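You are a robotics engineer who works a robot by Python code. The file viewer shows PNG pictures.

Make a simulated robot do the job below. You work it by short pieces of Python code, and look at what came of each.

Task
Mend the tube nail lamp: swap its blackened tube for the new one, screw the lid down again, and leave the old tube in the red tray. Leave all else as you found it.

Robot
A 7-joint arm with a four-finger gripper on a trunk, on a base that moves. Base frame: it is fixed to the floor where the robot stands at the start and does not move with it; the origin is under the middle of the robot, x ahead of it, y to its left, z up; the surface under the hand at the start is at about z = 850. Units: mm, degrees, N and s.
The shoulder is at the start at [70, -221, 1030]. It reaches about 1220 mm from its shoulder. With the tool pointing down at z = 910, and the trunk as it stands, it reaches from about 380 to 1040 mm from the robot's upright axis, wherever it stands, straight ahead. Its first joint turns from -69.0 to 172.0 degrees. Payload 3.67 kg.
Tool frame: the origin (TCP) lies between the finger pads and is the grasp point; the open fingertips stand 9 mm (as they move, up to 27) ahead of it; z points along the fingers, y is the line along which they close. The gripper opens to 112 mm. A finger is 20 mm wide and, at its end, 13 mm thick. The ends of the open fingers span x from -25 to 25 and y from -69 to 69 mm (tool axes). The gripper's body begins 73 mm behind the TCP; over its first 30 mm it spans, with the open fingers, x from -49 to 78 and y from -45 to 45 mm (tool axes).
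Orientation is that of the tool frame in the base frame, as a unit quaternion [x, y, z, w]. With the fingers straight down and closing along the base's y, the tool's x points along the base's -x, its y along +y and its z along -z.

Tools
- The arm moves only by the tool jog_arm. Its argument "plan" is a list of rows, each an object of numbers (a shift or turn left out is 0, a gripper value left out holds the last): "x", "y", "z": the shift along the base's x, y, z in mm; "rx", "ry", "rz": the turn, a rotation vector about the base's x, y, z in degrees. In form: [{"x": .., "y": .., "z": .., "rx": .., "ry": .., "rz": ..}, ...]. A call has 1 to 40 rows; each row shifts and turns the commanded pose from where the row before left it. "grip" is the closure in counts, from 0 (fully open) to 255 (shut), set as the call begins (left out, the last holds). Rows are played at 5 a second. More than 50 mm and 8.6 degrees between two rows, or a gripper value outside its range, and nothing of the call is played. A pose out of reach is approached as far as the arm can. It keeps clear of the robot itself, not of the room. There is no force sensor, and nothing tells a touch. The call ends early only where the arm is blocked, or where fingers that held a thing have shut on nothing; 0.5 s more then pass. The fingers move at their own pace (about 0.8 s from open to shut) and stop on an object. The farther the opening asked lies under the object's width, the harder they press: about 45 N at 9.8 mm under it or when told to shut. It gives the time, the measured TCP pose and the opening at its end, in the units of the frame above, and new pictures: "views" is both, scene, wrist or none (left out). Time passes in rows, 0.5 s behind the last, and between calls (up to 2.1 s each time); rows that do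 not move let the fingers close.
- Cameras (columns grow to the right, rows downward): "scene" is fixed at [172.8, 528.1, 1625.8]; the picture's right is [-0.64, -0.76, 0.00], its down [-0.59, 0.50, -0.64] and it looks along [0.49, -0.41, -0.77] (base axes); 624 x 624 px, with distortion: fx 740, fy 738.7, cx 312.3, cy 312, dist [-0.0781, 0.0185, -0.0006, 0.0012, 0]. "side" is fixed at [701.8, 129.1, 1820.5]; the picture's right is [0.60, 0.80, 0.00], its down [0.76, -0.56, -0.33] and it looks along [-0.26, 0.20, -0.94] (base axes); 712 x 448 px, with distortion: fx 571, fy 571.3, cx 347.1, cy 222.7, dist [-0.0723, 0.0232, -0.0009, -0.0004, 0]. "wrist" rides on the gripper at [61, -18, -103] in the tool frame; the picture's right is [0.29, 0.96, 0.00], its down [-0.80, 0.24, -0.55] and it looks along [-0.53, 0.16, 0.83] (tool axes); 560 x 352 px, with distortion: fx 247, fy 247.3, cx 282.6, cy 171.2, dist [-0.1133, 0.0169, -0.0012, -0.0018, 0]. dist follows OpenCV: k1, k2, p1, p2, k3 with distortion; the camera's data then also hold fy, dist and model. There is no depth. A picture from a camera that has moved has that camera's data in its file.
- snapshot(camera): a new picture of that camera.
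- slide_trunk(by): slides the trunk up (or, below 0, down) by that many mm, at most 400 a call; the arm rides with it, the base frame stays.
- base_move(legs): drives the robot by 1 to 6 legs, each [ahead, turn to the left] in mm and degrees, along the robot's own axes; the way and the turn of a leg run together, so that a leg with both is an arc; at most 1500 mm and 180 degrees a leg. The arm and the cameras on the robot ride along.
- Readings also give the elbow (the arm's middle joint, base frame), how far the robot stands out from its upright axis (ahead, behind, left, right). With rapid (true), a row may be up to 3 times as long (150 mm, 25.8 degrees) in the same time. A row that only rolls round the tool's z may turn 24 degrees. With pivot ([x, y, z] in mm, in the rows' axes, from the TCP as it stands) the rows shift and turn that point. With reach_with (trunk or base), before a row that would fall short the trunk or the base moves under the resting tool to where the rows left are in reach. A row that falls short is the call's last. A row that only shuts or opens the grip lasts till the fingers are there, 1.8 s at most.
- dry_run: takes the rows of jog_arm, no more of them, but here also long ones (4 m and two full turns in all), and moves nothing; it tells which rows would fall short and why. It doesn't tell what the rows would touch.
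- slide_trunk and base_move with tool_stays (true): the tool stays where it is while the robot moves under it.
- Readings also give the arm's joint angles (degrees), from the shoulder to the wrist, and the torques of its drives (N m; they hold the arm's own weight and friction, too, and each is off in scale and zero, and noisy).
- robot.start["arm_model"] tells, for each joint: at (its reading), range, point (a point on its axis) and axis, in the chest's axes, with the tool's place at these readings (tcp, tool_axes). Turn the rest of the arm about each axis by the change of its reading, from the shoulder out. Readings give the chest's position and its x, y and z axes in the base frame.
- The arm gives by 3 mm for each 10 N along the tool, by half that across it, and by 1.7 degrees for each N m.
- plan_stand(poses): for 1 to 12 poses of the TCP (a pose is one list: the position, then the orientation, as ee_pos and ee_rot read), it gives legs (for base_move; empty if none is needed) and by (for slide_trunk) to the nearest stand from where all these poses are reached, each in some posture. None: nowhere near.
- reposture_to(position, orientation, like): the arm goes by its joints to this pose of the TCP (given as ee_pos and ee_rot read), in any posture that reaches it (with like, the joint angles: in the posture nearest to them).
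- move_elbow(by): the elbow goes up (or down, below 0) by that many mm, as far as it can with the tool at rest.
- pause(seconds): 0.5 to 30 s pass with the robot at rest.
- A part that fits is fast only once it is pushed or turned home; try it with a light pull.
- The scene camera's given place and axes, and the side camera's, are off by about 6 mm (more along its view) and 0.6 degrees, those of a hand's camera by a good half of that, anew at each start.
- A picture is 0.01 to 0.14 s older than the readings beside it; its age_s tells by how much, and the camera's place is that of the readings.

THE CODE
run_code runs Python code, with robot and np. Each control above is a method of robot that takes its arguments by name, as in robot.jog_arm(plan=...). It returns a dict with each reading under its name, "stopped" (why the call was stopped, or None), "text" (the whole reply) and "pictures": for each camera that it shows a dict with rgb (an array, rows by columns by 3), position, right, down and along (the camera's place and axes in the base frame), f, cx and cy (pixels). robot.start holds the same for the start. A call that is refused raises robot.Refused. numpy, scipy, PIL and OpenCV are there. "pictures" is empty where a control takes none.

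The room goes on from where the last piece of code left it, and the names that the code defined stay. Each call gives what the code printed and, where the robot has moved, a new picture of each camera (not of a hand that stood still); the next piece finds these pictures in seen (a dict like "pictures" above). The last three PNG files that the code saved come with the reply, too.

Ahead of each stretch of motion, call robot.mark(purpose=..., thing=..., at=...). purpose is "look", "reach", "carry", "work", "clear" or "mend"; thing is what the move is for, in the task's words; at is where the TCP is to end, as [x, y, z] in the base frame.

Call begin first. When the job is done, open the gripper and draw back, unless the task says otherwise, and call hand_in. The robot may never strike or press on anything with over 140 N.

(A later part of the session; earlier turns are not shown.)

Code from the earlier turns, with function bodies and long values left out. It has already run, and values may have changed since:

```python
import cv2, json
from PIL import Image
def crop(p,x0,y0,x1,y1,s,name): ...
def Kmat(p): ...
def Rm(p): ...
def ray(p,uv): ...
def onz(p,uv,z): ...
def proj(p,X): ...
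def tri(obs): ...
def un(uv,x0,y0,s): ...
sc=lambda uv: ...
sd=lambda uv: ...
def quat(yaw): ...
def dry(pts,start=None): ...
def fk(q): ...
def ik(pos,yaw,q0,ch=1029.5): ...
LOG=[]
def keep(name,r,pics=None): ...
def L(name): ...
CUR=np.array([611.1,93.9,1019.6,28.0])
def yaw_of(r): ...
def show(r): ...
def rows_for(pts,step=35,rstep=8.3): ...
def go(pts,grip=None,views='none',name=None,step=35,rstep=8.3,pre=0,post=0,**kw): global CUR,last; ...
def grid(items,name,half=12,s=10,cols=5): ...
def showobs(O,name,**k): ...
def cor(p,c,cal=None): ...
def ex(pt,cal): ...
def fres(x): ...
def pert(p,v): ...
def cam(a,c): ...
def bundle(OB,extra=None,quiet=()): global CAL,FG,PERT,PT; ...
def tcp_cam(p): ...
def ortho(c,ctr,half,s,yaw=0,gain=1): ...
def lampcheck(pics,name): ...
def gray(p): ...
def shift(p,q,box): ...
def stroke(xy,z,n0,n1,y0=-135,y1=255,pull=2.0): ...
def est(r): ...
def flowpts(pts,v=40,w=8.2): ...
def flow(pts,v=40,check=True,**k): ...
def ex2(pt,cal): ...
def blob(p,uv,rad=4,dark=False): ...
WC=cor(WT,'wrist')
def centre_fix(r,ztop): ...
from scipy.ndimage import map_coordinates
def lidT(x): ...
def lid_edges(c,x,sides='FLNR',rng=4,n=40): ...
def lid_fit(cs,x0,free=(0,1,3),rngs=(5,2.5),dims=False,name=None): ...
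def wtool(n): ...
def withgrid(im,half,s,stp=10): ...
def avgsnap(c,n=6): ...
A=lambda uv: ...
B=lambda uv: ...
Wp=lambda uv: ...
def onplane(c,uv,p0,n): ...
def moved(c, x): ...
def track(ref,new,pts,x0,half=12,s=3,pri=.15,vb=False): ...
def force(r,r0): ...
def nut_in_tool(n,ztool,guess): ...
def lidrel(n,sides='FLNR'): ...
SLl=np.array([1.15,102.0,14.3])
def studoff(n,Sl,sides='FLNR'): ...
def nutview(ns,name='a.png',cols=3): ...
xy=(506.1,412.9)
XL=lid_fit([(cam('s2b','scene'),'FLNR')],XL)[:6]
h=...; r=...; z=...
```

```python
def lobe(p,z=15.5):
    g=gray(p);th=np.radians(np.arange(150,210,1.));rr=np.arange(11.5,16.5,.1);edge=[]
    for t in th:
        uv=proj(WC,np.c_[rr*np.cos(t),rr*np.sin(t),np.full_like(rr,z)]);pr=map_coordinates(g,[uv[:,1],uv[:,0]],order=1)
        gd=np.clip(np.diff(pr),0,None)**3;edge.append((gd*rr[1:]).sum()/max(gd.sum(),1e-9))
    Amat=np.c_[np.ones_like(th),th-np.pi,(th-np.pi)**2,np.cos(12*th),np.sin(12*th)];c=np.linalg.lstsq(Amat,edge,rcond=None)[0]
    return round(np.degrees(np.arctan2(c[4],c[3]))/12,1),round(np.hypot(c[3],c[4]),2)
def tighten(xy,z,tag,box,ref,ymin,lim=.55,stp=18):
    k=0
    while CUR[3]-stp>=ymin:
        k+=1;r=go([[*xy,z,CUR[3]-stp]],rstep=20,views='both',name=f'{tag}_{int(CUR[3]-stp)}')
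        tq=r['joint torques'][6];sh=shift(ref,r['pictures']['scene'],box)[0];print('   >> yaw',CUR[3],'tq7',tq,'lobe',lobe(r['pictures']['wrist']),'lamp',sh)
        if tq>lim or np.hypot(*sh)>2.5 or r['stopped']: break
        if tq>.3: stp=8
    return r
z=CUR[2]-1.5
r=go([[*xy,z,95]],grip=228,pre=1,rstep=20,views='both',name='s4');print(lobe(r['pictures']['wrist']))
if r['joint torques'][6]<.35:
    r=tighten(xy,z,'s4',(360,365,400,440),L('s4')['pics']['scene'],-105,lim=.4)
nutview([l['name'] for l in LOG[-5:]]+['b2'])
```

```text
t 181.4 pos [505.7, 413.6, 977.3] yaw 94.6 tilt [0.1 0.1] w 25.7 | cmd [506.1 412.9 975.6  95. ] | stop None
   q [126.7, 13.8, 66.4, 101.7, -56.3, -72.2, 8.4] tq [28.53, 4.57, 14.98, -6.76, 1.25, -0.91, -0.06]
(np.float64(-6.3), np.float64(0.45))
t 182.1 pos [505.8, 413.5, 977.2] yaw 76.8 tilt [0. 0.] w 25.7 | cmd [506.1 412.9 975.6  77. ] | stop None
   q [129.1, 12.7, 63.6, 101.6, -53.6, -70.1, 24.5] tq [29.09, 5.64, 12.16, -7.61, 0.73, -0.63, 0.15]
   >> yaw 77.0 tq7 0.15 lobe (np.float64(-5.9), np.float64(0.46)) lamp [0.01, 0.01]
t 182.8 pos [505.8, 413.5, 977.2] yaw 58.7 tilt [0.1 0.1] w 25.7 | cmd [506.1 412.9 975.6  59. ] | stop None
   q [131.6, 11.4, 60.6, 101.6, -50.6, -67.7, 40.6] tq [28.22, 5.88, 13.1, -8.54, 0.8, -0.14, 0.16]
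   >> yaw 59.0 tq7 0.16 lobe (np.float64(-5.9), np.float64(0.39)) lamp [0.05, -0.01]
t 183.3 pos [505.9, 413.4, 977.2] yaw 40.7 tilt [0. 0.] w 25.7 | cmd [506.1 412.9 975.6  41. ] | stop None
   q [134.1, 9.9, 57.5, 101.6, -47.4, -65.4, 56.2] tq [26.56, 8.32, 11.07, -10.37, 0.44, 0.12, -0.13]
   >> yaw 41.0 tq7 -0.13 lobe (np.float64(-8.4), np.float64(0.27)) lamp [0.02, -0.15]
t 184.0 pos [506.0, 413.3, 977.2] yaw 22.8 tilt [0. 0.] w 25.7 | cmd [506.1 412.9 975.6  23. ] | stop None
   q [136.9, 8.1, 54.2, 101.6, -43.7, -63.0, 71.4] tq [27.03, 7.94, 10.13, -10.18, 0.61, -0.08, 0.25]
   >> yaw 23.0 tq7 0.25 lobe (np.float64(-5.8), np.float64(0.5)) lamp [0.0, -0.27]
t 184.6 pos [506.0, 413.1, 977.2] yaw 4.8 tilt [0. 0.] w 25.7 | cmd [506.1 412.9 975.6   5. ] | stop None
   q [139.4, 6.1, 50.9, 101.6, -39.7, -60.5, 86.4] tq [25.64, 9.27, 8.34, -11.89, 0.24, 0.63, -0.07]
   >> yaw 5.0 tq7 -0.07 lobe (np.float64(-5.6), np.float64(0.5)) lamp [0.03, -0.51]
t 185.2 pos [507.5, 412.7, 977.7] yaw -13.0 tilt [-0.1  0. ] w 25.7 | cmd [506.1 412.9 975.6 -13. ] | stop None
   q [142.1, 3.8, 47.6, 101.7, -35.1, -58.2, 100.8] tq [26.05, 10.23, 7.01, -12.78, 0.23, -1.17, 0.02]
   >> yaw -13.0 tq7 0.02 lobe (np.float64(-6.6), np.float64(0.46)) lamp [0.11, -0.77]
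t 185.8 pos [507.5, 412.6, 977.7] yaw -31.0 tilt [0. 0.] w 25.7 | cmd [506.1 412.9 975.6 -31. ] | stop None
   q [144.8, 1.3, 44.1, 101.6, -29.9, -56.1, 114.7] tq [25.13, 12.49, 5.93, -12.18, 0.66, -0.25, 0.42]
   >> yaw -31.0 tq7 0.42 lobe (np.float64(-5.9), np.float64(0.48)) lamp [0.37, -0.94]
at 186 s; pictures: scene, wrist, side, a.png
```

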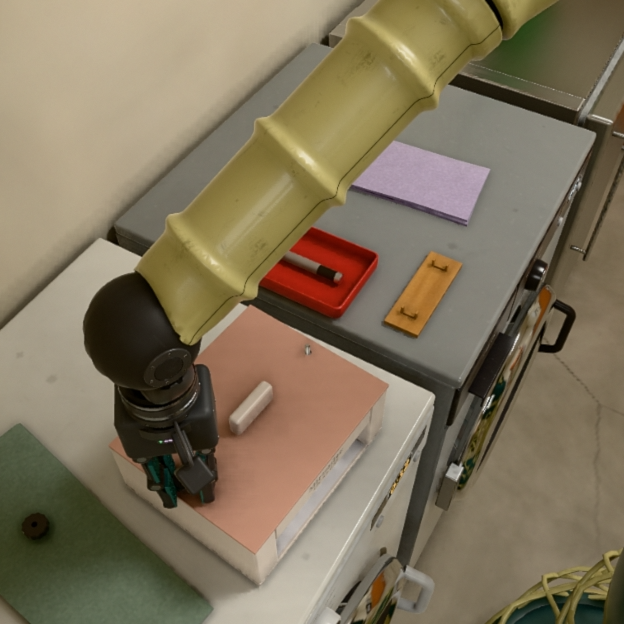

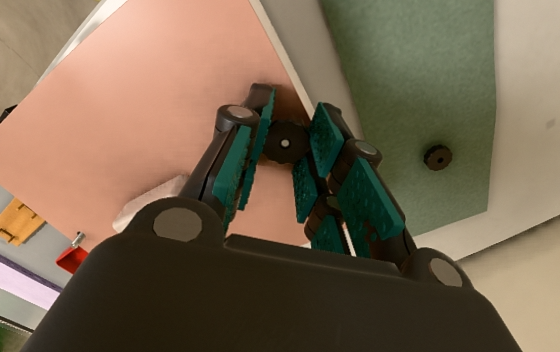

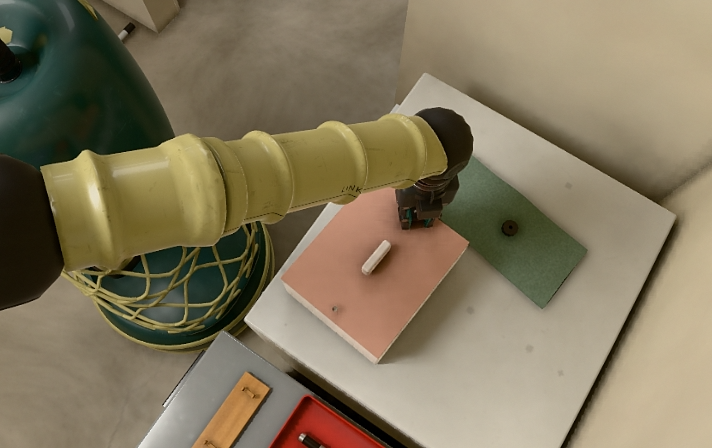

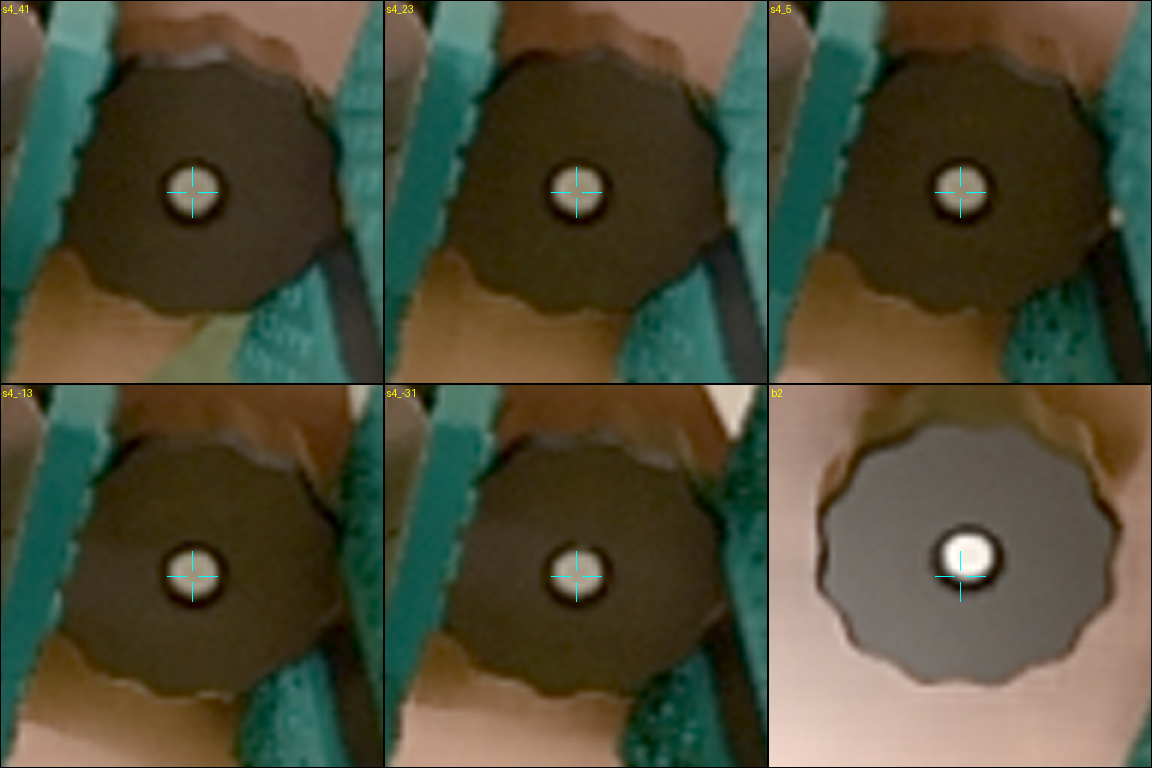

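```python
def tighten(xy,z,tag,box,ymin,lim=.8,stp=12):
    ref=LOG[-1]['pics']['scene'];l0=lobe(LOG[-1]['pics']['wrist'])[0]
    while CUR[3]-stp>=ymin:
        r=go([[*xy,z,CUR[3]-stp]],rstep=20,views='both',name=f'{tag}_{int(CUR[3]-stp)}')
        tq=r['joint torques'][6];lb=lobe(r['pictures']['wrist'])
        try: sh=shift(ref,r['pictures']['scene'],box)[0]
        except cv2.error: sh=[9,9]
        ref=r['pictures']['scene'];print('   >> yaw',CUR[3],'tq7',tq,'lobe',lb,'lamp',sh)
        if tq>lim or np.hypot(*sh)>2 or r['stopped'] or abs((lb[0]-l0+15)%30-15)>4: break
    return r
r=tighten(xy,z,'s4',(360,365,400,440),-105)
nutview([l['name'] for l in LOG[-5:]]+['b2'])
```

```text
t 186.4 pos [507.4, 412.5, 977.7] yaw -42.5 tilt [0. 0.] w 25.7 | cmd [506.1 412.9 975.6 -43. ] | stop None
   q [146.4, -0.4, 42.1, 101.7, -26.6, -54.9, 123.7] tq [24.61, 12.1, 4.42, -11.32, 0.29, 0.56, 0.62]
   >> yaw -43.0 tq7 0.62 lobe (np.float64(-6.4), np.float64(0.43)) lamp [-0.0, 0.03]
t 187.1 pos [507.0, 412.6, 977.7] yaw -54.3 tilt [-0.1  0.1] w 25.7 | cmd [506.1 412.9 975.6 -55. ] | stop None
   q [147.9, -2.2, 40.0, 101.7, -23.1, -53.8, 132.6] tq [24.7, 13.16, 4.24, -11.73, 0.78, 0.4, 0.88]
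   >> yaw -55.0 tq7 0.88 lobe (np.float64(-8.8), np.float64(0.4)) lamp [-0.02, 0.04]
at 187 s; pictures: scene, wrist, side, a.png
```

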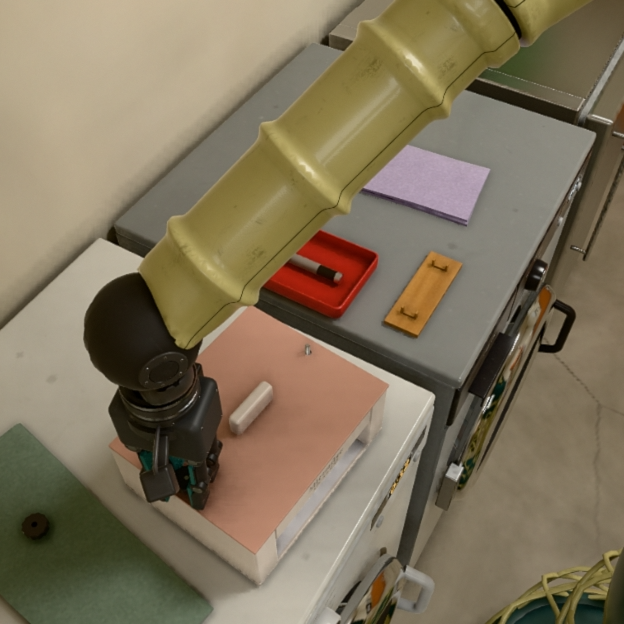

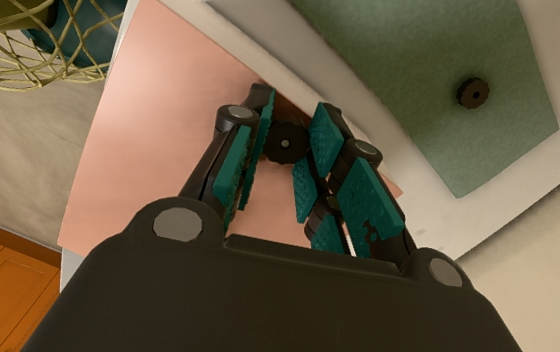

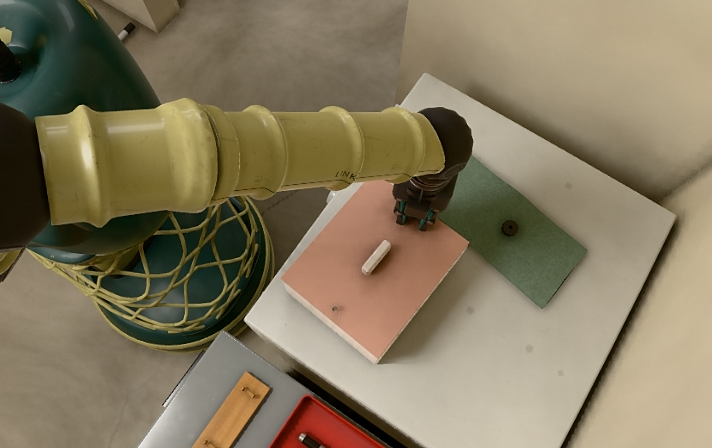

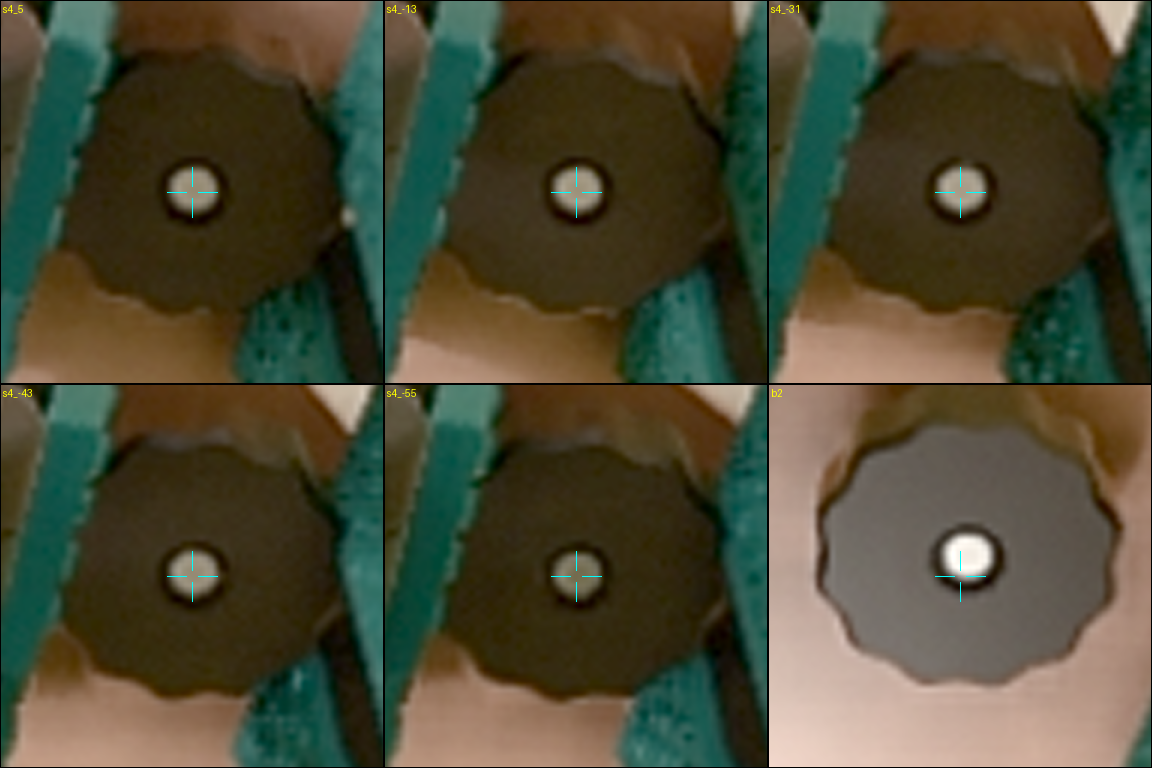

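```python
for n in('g1','g2','g3','h1'): print(n,lobe(L(n)['pics']['wrist'],16))
ims=[np.asarray(withgrid(ortho(wtool(n),[0,0,zz],20,10,gain=1.8),20,10,5)) for n,zz in(('b2',16.5),('h1',16),('s4_-55',16))]
Image.fromarray(np.hstack(ims)).save('a.png')
keep('s5',r,dict(seen))
a=blob(seen['scene'],(34,524),4,True);b=blob(seen['side'],(510,226.5),3,True);print(tri([(cam('s5','scene'),a),(cam('s5','side'),b)]))
```

```text
g1 (np.float64(1.2), np.float64(0.36))
g2 (np.float64(1.5), np.float64(0.37))
g3 (np.float64(1.8), np.float64(0.4))
h1 (np.float64(1.6), np.float64(0.46))
(array([607.9, 558.7, 872.8]), [0.3, 0.3])
at 187 s; pictures: a.png
```

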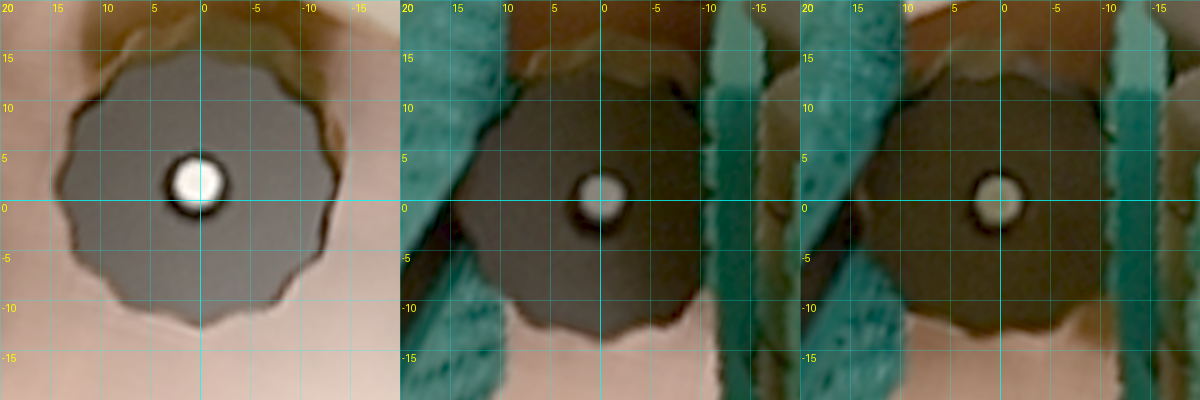

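```python
CUR[:]=[506.5,412.7,976.5,-55]
robot.mark(purpose='clear',thing="the lid's left screw",at=[506.5,412.7,1003])
r=go([[506.5,412.7,1003,-48,14]],grip=155,pre=1,views='wrist',name='u0');e=est(r);CUR[:3]=np.mean(e,0);CUR[3]=yaw_of(r)[0]
robot.mark(purpose='reach',thing="the lid's right screw",at=[608.3,557.5,888.5])
r=flow([[525,440,1015,-25],[590,535,1000,25],[607,556,950,62],[608.3,557.5,908,90,20]],views='both',name='u1');e=est(r)
uv,o=nut_in_tool('u1',np.mean(e,0)[2]-872,proj(cam('u1','wrist'),[608.3,557.5,872])[0])
withgrid(ortho(wtool('u1'),[0,0,np.mean(e,0)[2]-872],25,16,gain=1.8),25,16,5).save('b.png')
```

```text
t 188.4 pos [506.2, 411.5, 1001.5] yaw -48.4 tilt [-0.   0.3] w 44.0 | cmd [ 506.5  412.7 1003.   -48. ] | stop None
   q [148.3, -0.4, 41.9, 100.8, -24.5, -56.7, 127.8] tq [26.86, 12.2, 7.74, -15.25, 0.71, 0.08, 0.12]
   est [ 506.2  411.5 1001.5] [ 506.6  412.  1001.5] [ 505.3  411.3 1000.7]
t 192.2 pos [609.4, 556.8, 908.1] yaw 90.2 tilt [-0.2 -0. ] w 44.0 | cmd [608.3 557.5 908.   90. ] | stop None
   q [115.6, -0.2, 62.3, 72.0, -55.7, -74.7, -1.4] tq [38.13, 8.38, 15.37, -10.23, 0.66, 0.25, 0.07]
   est [609.4 556.8 908.1] [607.9 557.  908.1] [607.6 556.8 909. ]
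hole [283.7 125.8] tool [1.15, -0.55, 36.4] base [0.48, -1.22, -36.41]
at 192 s; pictures: scene, wrist, side, b.png
```

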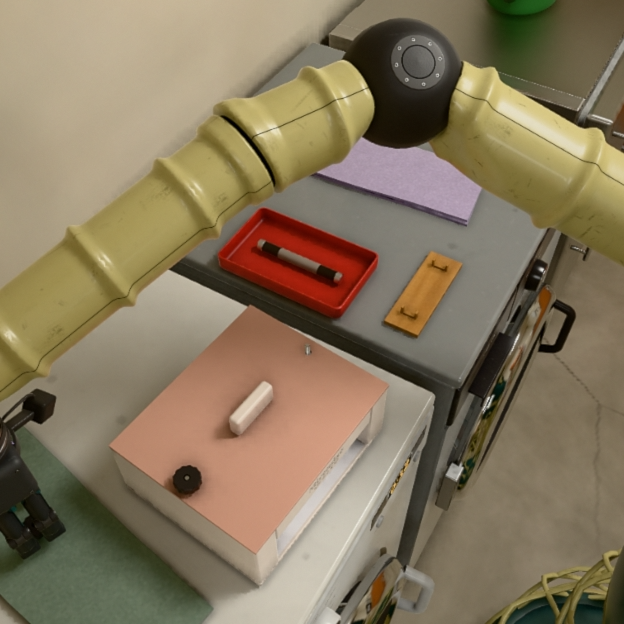

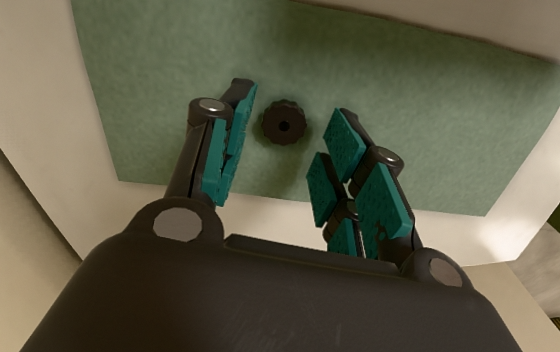

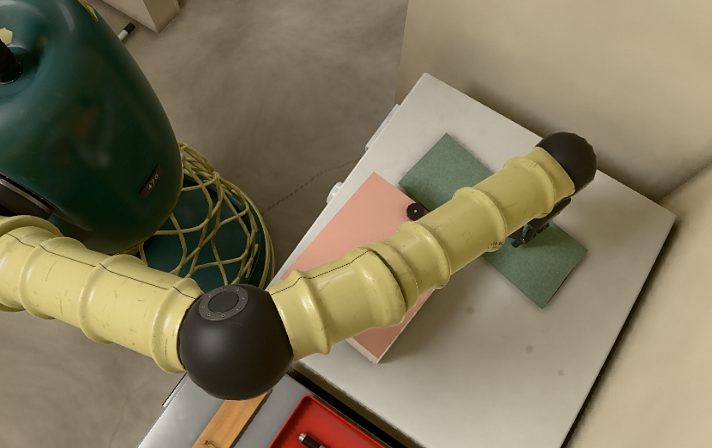

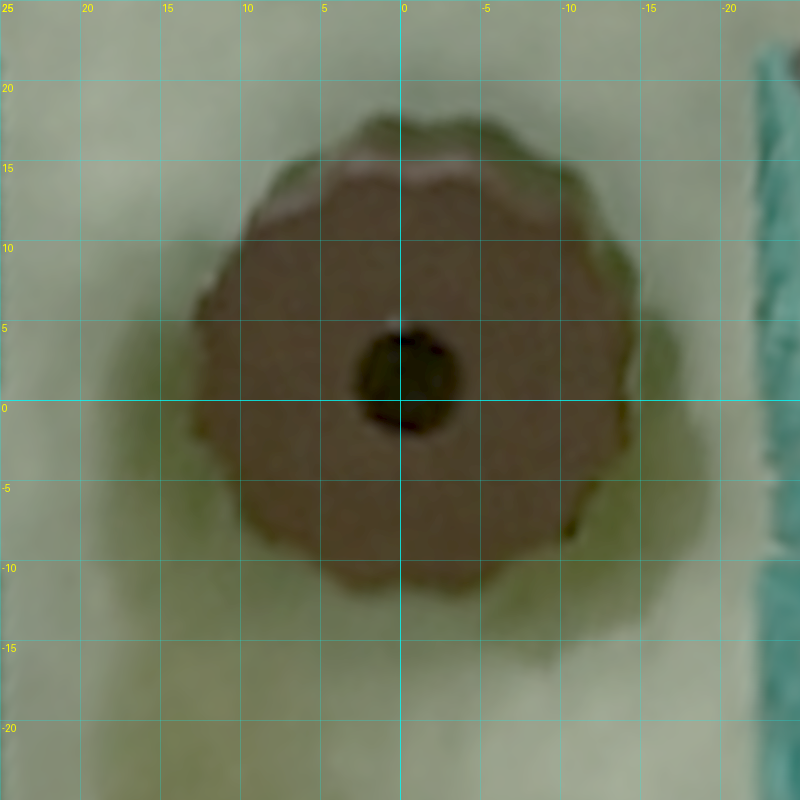

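```python
XL=lid_fit([(cam('u1','scene'),'FLNR')],XL)[:6]
CUR[:]=[608.3,556.9,908.4,90]
r=go([[608.7,555.9,897,90,12],[608.7,555.9,888.5,90,9]],views='wrist',name='u2');e=est(r)
uv,o=nut_in_tool('u2',np.mean(e,0)[2]-872,(285,143))
if np.hypot(*o[:2])<2.2:
    CUR[:3]=np.mean(e,0)
    robot.mark(purpose='carry',thing="the lid's right screw",at=[554.8,216.3,981])
    r=go([],grip=216,post=1,views='wrist',name='u3')
    if 23<r['gripper_width']<29:
        r=flow([[*CUR[:2],903,90,15],[607,545,990,120],[590,430,1035,165],[565,270,1042,220],[554.8,216.3,1032,255,25]],views='both',name='u4');e=est(r)
        crop(r['pictures']['wrist'],230,70,350,190,8,'a.png')
```

```text
lid [528.7, 314.98, 946.2, 14.32, 0.0, 0.0, 197.6, 237.3] [{'F': (40, -0.03), 'L': (35, 0.02), 'N': (40, -0.1), 'R': (32, 0.02)}]
t 192.9 pos [608.7, 557.9, 887.6] yaw 90.2 tilt [-0.2 -0.1] w 44.0 | cmd [608.7 555.9 888.5  90. ] | stop None
   q [114.3, 0.0, 62.0, 72.6, -57.0, -73.6, -0.6] tq [38.37, 8.35, 16.3, -8.81, 0.62, 0.24, 0.16]
   est [608.7 557.9 887.6] [610.3 555.3 889.3] [608.3 556.9 887.9]
hole [283.7 143.4] tool [-0.59, -0.23, 16.28] base [0.24, 0.54, -16.28]
t 194.5 pos [608.6, 557.4, 888.1] yaw 90.2 tilt [-0.2 -0.1] w 25.2 | cmd [609.1 556.7 888.3  90. ] | stop None
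   q [114.4, 0.0, 62.0, 72.7, -56.9, -73.5, -0.7] tq [38.08, 7.98, 16.94, -9.29, 0.63, 0.19, 0.06]
t 199.4 pos [554.7, 215.0, 1031.6] yaw -104.5 tilt [-0.1  0.1] w 25.2 | cmd [ 554.8  216.3 1032.   255. ] | stop None
   q [114.5, 40.1, 88.5, 116.9, -66.8, -94.0, -150.0] tq [29.47, -3.6, 18.4, -6.79, 0.69, 0.12, 0.01]
   est [ 554.7  215.  1031.6] [ 554.1  216.  1032.3] [ 554.1  215.4 1031.2]
at 199 s; pictures: scene, wrist, side, a.png
```

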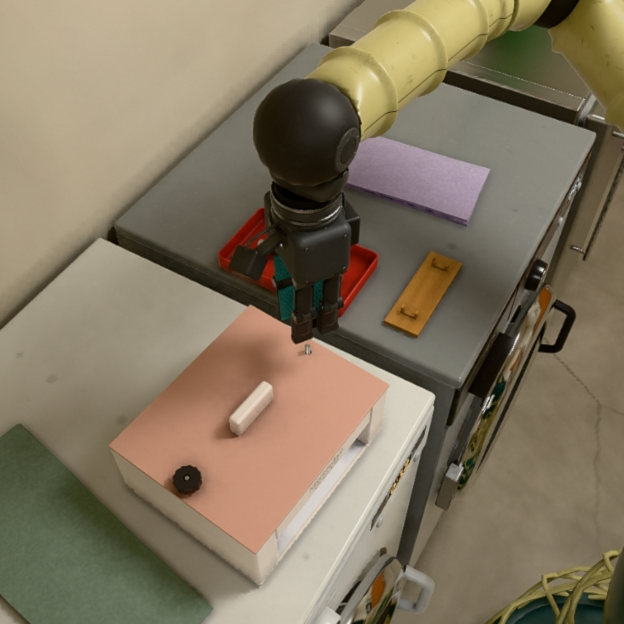

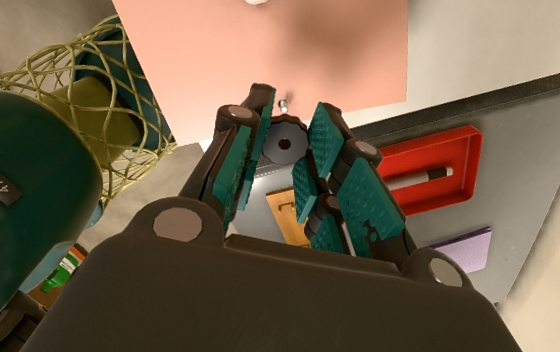

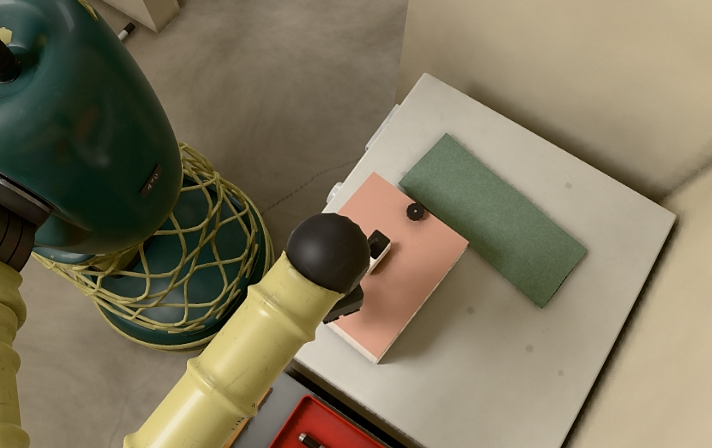

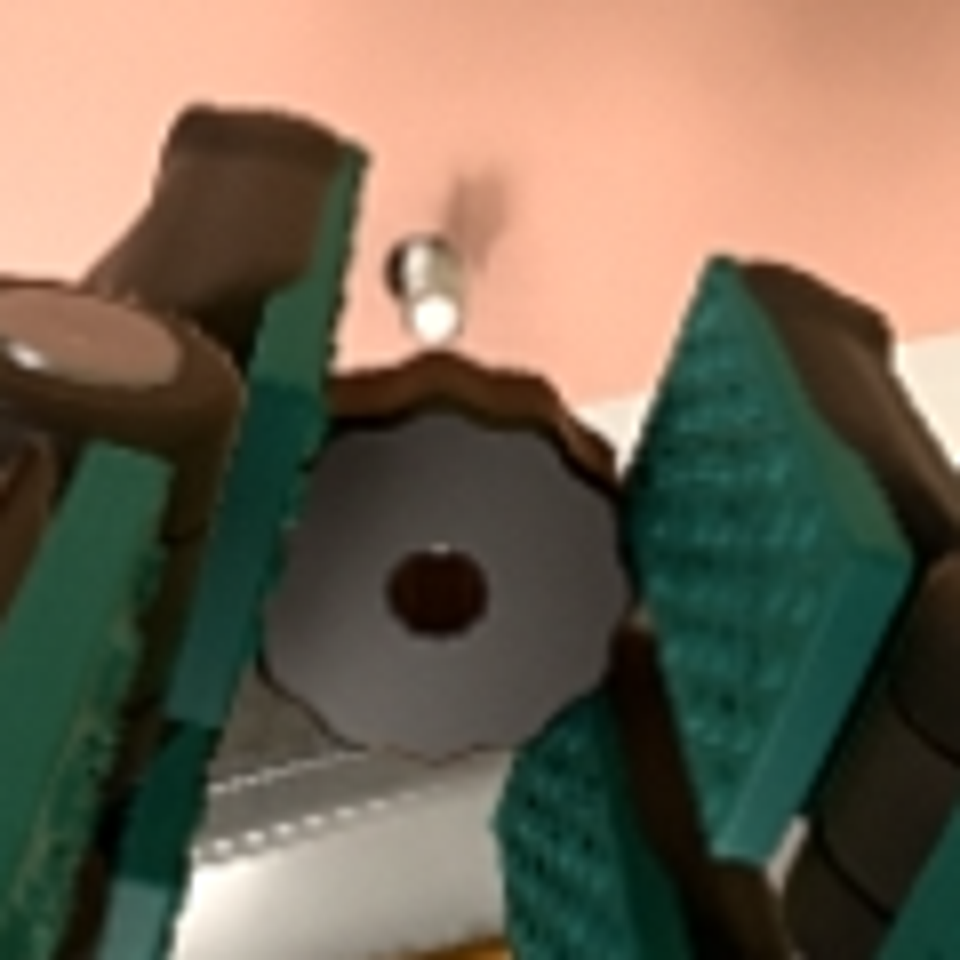

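```python
c,R,t,tp,Rt=lidrel('u4');uv=un((434,316),230,70,8)
X=onz(c,uv,t[2]+14.3);SRl=R.T@(X-t);d=X-(tp+Rt@[0,0,30]);print('stud in lid',np.round(SRl,2).tolist(),'stud-nut',np.round(d,2).tolist())
for n in('g5','g7','g9','g10'):
    c,R,t,tp,Rt=lidrel(n);print(n,'tool axis in lid',np.round(R.T@(tp+Rt@[0,0,25]-t),2).tolist())
CUR[:]=[554.3,215.5,1031.7,255]
assert np.hypot(*d[:2])<4
xy=tuple(CUR[:2]+d[:2])
r=go([[*xy,1005,255,14],[*xy,994,255,6]],views='both',name='u5');e=est(r);d,h=studoff('u5',SRl)
```

```text
lid [528.48, 313.2, 945.79, 14.01, 0.0, 0.0, 197.6, 237.3] [{'F': (11, 0.0), 'N': (15, 0.01), 'R': (13, -0.01)}]
stud in lid [1.07, -101.35, 14.3] stud-nut [0.08, -0.34, -41.11]
lid [529.31, 313.92, 945.21, 14.14, 0.0, 0.0, 197.6, 237.3] [{'F': (11, -0.04), 'N': (19, -0.02), 'R': (8, -0.01)}]
g5 tool axis in lid [0.28, -100.64, 6.66]
lid [527.94, 314.74, 945.87, 14.11, 0.0, 0.0, 197.6, 237.3] [{'F': (11, -0.01), 'N': (19, 0.03), 'R': (9, -0.02)}]
g7 tool axis in lid [0.32, -100.56, 7.07]
lid [528.66, 313.75, 945.24, 14.11, 0.0, 0.0, 197.6, 237.3] [{'F': (11, -0.02), 'N': (19, 0.01), 'R': (7, -0.05)}]
g9 tool axis in lid [0.44, -99.94, 6.92]
lid [529.78, 313.35, 946.67, 13.98, 0.0, 0.0, 197.6, 237.3] [{'F': (12, 0.03), 'N': (15, 0.05), 'R': (7, -0.04)}]
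g10 tool axis in lid [0.46, -98.31, 11.72]
t 200.6 pos [555.8, 215.2, 994.3] yaw -104.7 tilt [-0.1  0.2] w 25.2 | cmd [554.4 215.2 994.  255. ] | stop None
   q [112.9, 40.6, 86.1, 118.7, -69.4, -91.2, -149.4] tq [29.16, -3.1, 18.86, -5.13, 0.57, 0.25, 0.08]
   est [555.8 215.2 994.3] [555.4 215.  994.2] [554.6 216.4 993.4]
lid [528.31, 314.43, 946.2, 14.1, 0.0, 0.0, 197.6, 237.3] [{'F': (11, -0.0), 'N': (19, 0.02), 'R': (9, -0.02)}]
   stud-nut [-0.43, -0.1] tcp over lid 47.18
at 201 s; pictures: scene, wrist, side
```

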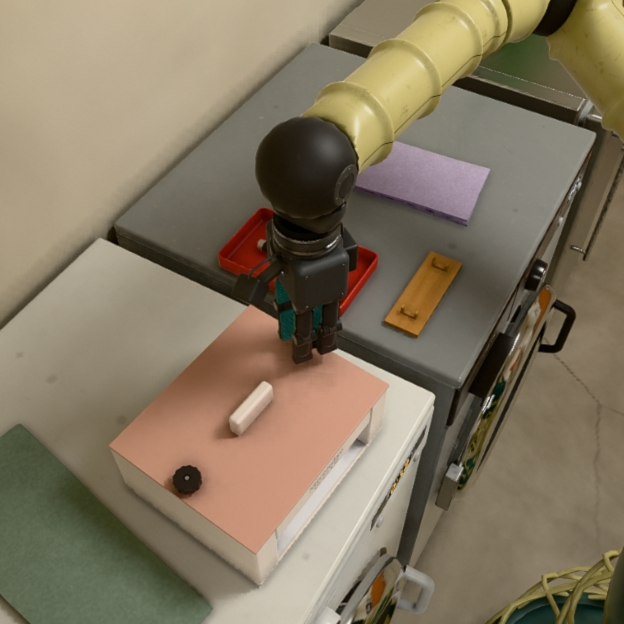

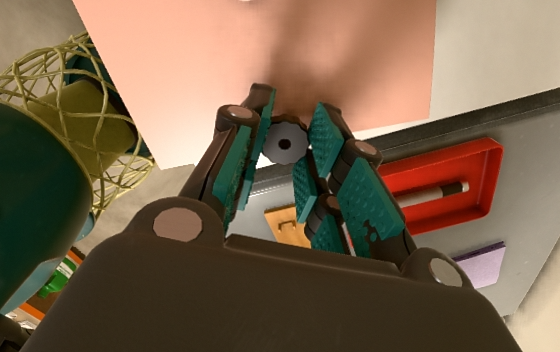

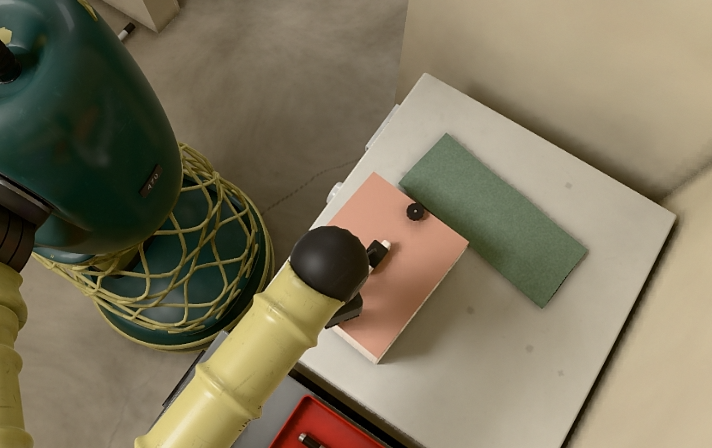

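```python
tq0=np.mean([L(n)['tq'] for n in('u4','u5')],0)
CUR[2]=946.2+h;xy=(xy[0]-.3,xy[1]-.1)
r=go([[*xy,986.5,255,2.3]],views='wrist',name='u6');F=force(r,tq0);print('F',F);d,h=studoff('u6',SRl)
if h<41.8 and F[2]>-5:
    r=go([[*xy,978.2,255,2.8]],views='wrist',name='u7');F=force(r,tq0);print('F',F);d,h=studoff('u7',SRl)
    if 33<h<35.6:
        robot.mark(purpose='work',thing="the lid's right screw",at=[*xy,978])
        r=go([[*xy,977.4,-130]],rstep=21,views='wrist',name='v1a');d,h=studoff('v1a',SRl)
nutview([l['name'] for l in LOG[-3:]]+['s1a','g6','g8'])
```

```text
t 201.5 pos [555.1, 214.9, 986.2] yaw -104.7 tilt [-0.1  0.2] w 25.2 | cmd [554.1 215.1 986.5 255. ] | stop None
   q [112.1, 40.6, 86.4, 119.1, -70.2, -91.2, -149.0] tq [28.71, -3.27, 18.91, -5.47, 0.61, 0.28, 0.12]
F [-0.8 -0.6 -0.3]
lid [528.82, 311.13, 945.86, 14.05, 0.0, 0.0, 197.6, 237.3] [{'F': (11, 0.01), 'N': (18, -0.01), 'R': (5, -0.03)}]
   stud-nut [0.93, -2.61] tcp over lid 39.79
t 202.3 pos [554.5, 215.8, 981.5] yaw -104.7 tilt [-0.2  0.3] w 25.2 | cmd [554.1 215.1 978.2 255. ] | stop None
   q [111.8, 40.8, 86.0, 119.4, -70.6, -90.7, -149.0] tq [25.22, -2.94, 14.14, -1.98, 1.18, -0.39, -0.02]
F [-3.9 -6.7 -7.8]
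lid [528.73, 313.38, 946.59, 13.94, 0.0, 0.0, 197.6, 237.3] [{'F': (11, 0.02), 'N': (17, 0.02), 'R': (7, -0.01)}]
   stud-nut [0.49, -2.46] tcp over lid 34.63
t 206.8 pos [555.1, 216.1, 981.0] yaw -129.8 tilt [0.  0.3] w 25.2 | cmd [ 554.1  215.1  977.4 -130. ] | stop None
   q [164.5, -4.9, 15.3, 119.5, 1.1, -44.1, 172.9] tq [19.54, 9.02, -1.58, -12.66, 0.17, 0.16, 0.13]
lid [527.47, 314.35, 947.07, 13.97, 0.0, 0.0, 197.6, 237.3] [{'F': (4, -0.01), 'N': (24, -0.01), 'R': (13, 0.01)}]
   stud-nut [-0.43, -0.46] tcp over lid 33.05
at 207 s; pictures: scene, wrist, side, a.png
```

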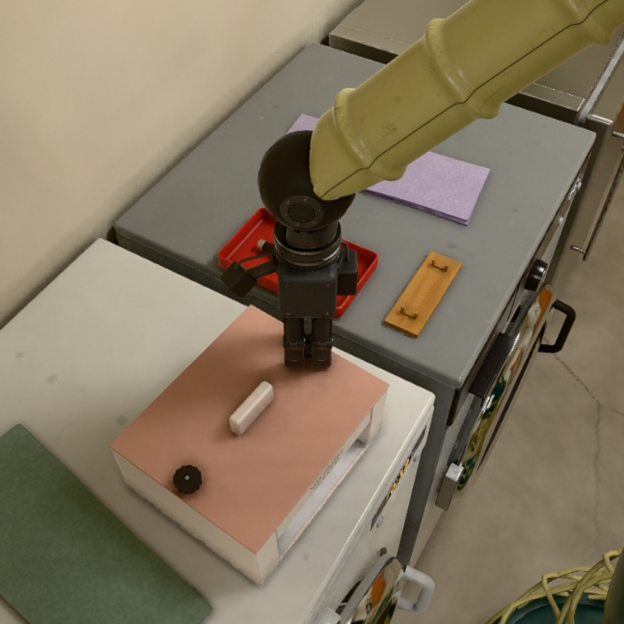

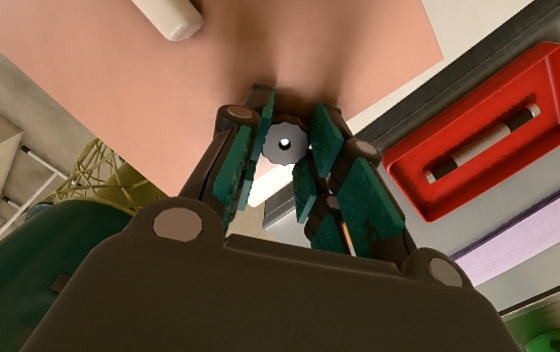

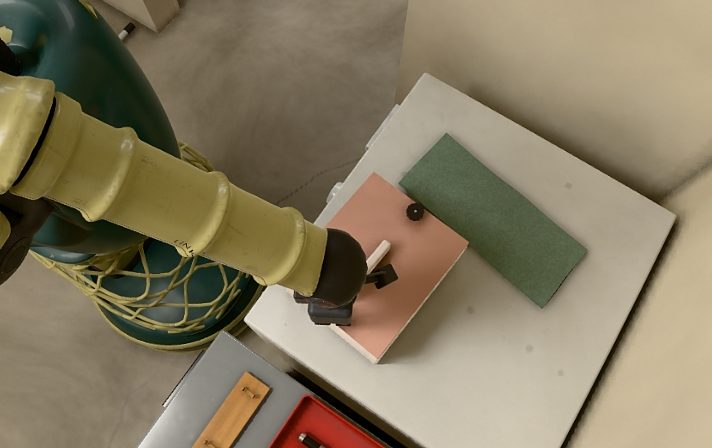

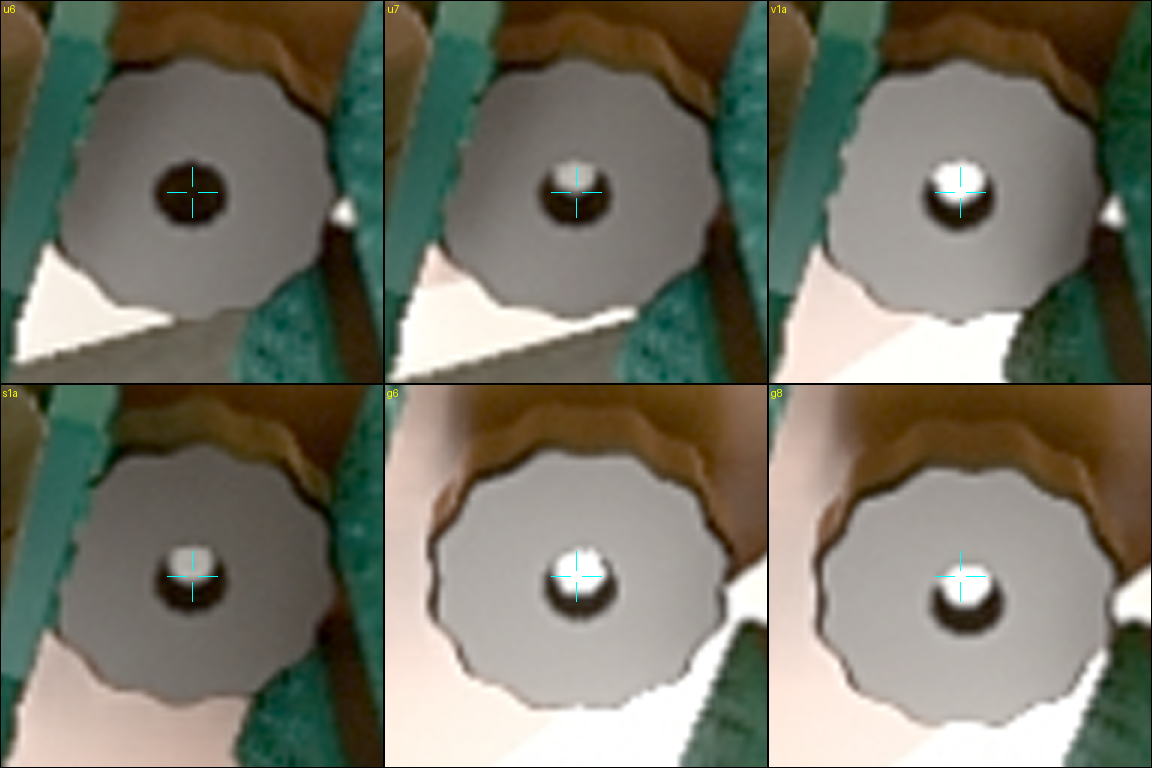

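```python
def hole_uv(n):
    p=L(n)['pics']['wrist'];return blob(p,(284.5,142),6)
z=978.4
r=go([[*xy,z,-122],[*xy,z,260]],grip=168,pre=1,rstep=23.5,views='wrist',name='v1b');d,h=studoff('v1b',SRl);u_=hole_uv('v1b');print(u_)
for k in(2,3):
    if h<29.5 or np.abs(u_-[284.4,142]).max()>4.5: print('check');break
    z-=1.1
    r=go([[*xy,z,-120]],grip=215,pre=1,rstep=21,views='wrist',name=f'v{k}a');d,h=studoff(f'v{k}a',SRl)
    if r['joint torques'][6]>.45 or r['stopped']: print('tight?');break
    z+=float(np.clip(32.6-h,.3,2))
    r=go([[*xy,z,-112],[*xy,z,260]],grip=168,pre=1,rstep=23.5,views='both',name=f'v{k}b');d,h=studoff(f'v{k}b',SRl);u_=hole_uv(f'v{k}b');print(u_)
nutview([l['name'] for l in LOG[-5:]]+['a3'])
```

```text
t 211.3 pos [554.8, 216.2, 980.8] yaw -99.5 tilt [0. 0.] w 38.0 | cmd [554.1 215.1 978.4 260. ] | stop None
   q [119.1, 39.8, 77.4, 119.4, -67.6, -85.1, -156.3] tq [28.21, -4.63, 18.01, -6.28, 0.78, 0.25, 0.14]
lid [527.8, 314.1, 946.03, 13.83, 0.0, 0.0, 197.6, 237.3] [{'F': (13, -0.06), 'N': (13, -0.03), 'R': (8, 0.01)}]
   stud-nut [0.41, -0.72] tcp over lid 33.02
[284.7 141.4]
t 215.9 pos [555.6, 215.1, 979.3] yaw -119.7 tilt [-0.2  0.3] w 25.4 | cmd [ 554.1  215.1  977.3 -120. ] | stop None
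   q [163.9, -2.9, 16.5, 119.5, -2.2, -44.0, 165.9] tq [19.25, 9.47, 0.59, -13.28, 0.65, 0.37, 0.05]
lid [527.22, 313.99, 946.57, 13.81, 0.0, 0.0, 197.6, 237.3] [{'F': (7, -0.01), 'N': (25, 0.01), 'R': (8, -0.01)}]
   stud-nut [-0.18, -0.56] tcp over lid 31.61
t 220.2 pos [554.5, 216.2, 979.8] yaw -99.7 tilt [0.1 0.2] w 38.3 | cmd [554.1 215.1 978.3 260. ] | stop None
   q [119.2, 39.8, 77.3, 119.5, -67.5, -84.9, -156.3] tq [28.82, -4.7, 18.14, -7.57, 0.68, 0.2, 0.07]
lid [527.21, 314.28, 945.03, 14.07, 0.0, 0.0, 197.6, 237.3] [{'F': (13, 0.01), 'N': (17, -0.01), 'R': (8, 0.0)}]
   stud-nut [0.44, -0.72] tcp over lid 32.76
[284.9 141.2]
t 224.8 pos [553.7, 215.6, 977.8] yaw -120.0 tilt [-0.2  0. ] w 25.0 | cmd [ 554.1  215.1  977.2 -120. ] | stop None
   q [163.8, -2.8, 16.6, 119.5, -2.6, -44.1, 166.6] tq [19.16, 10.82, -0.09, -13.2, 0.23, -0.09, 0.07]
lid [529.96, 314.25, 946.28, 13.77, 0.0, 0.0, 197.6, 237.3] [{'F': (7, 0.04), 'N': (24, -0.01), 'R': (7, -0.01)}]
   stud-nut [-0.17, -0.4] tcp over lid 31.05
t 229.2 pos [555.4, 214.6, 977.8] yaw -99.2 tilt [0.2 0.1] w 38.1 | cmd [554.1 215.1 978.7 260. ] | stop None
   q [118.7, 39.9, 77.7, 119.5, -67.9, -85.3, -156.4] tq [28.39, -4.53, 18.64, -6.45, 0.69, 0.11, 0.15]
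lid [527.46, 314.19, 946.55, 13.99, 0.0, 0.0, 197.6, 237.3] [{'F': (13, -0.04), 'N': (17, 0.05), 'R': (8, -0.02)}]
   stud-nut [-0.01, -0.17] tcp over lid 31.24
[284.1 141.6]
at 229 s; pictures: scene, wrist, side, a.png
```

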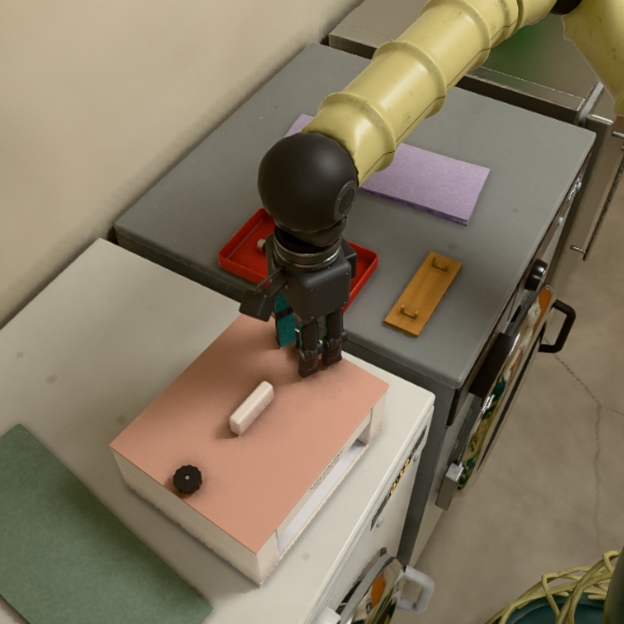

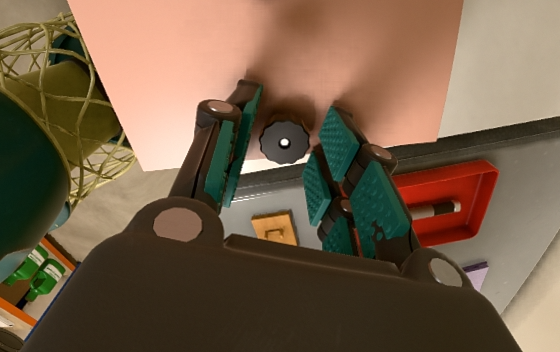

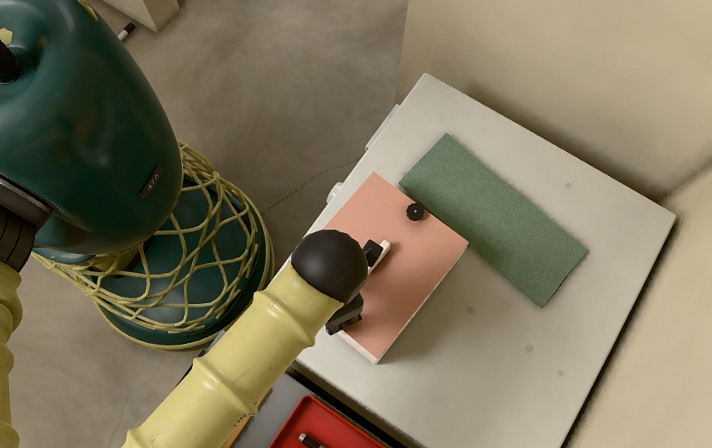

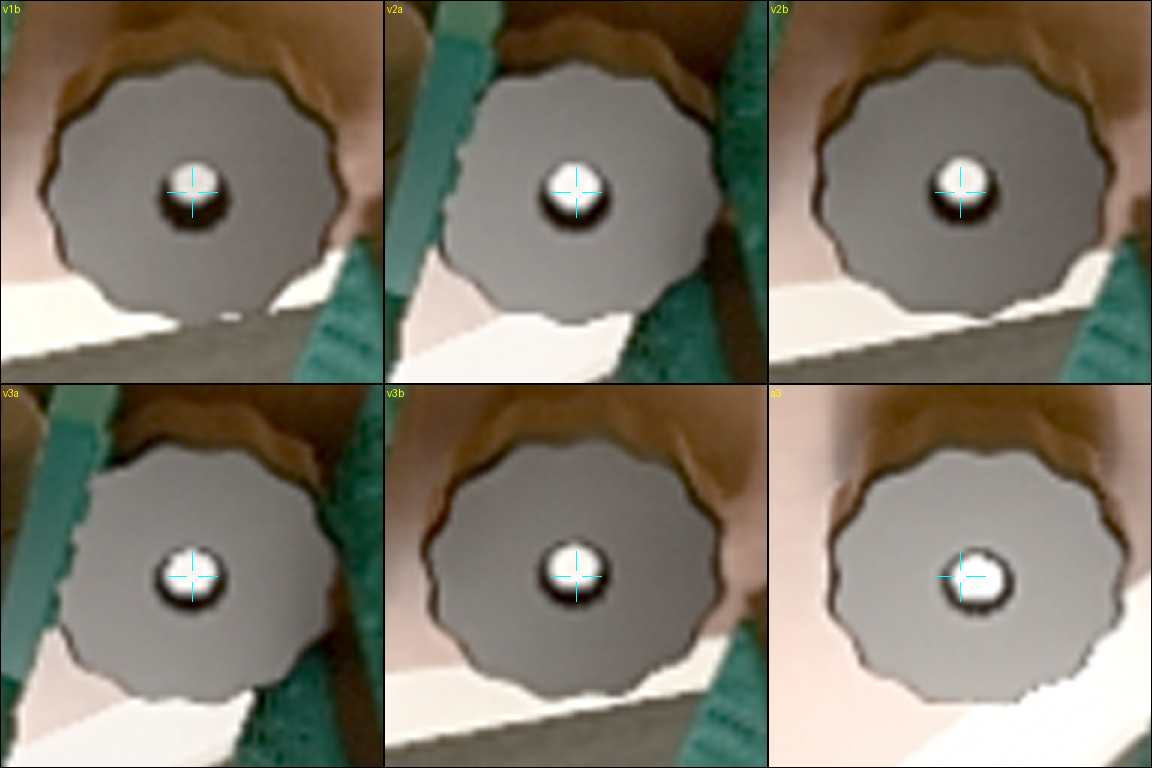

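```python
z=CUR[2]-2.2
r=go([[*xy,z,5]],grip=228,pre=1,rstep=20,views='both',name='v4');print(lobe(r['pictures']['wrist']))
if r['joint torques'][6]<.35:
    r=go([[*xy,z,-27]],rstep=16,views='both',name='v4b');print(lobe(r['pictures']['wrist']))
if r['joint torques'][6]<.78:
    r=tighten(xy,z,'v4',(235,525,290,590),-120,lim=.78)
nutview([l['name'] for l in LOG[-5:]]+['a3'])
```

```text
t 232.6 pos [555.7, 215.1, 977.6] yaw 5.0 tilt [-0.   0.3] w 25.6 | cmd [554.1 215.1 976.5   5. ] | stop None
   q [150.2, 22.8, 38.9, 119.5, -43.3, -56.6, 79.1] tq [22.05, -4.19, 10.35, -8.04, 1.07, -0.58, 0.15]
(np.float64(-6.1), np.float64(0.46))
t 233.4 pos [555.6, 214.9, 977.5] yaw -27.0 tilt [ 0.1 -0. ] w 25.6 | cmd [554.1 215.1 976.5 -27. ] | stop None
   q [154.5, 17.2, 32.9, 119.5, -35.6, -52.1, 104.1] tq [21.43, -1.09, 7.03, -11.33, 0.38, -0.12, 0.02]
(np.float64(9.7), np.float64(0.59))
t 234.0 pos [555.5, 214.8, 977.4] yaw -38.9 tilt [0.  0.1] w 25.6 | cmd [554.1 215.1 976.5 -39. ] | stop None
   q [156.1, 14.6, 30.3, 119.5, -31.6, -50.3, 112.3] tq [20.52, 0.0, 7.19, -11.24, 0.71, 0.26, 0.07]
   >> yaw -39.0 tq7 0.07 lobe (np.float64(-6.1), np.float64(0.99)) lamp [-0.04, -0.06]
at 234 s; pictures: scene, wrist, side, a.png
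```

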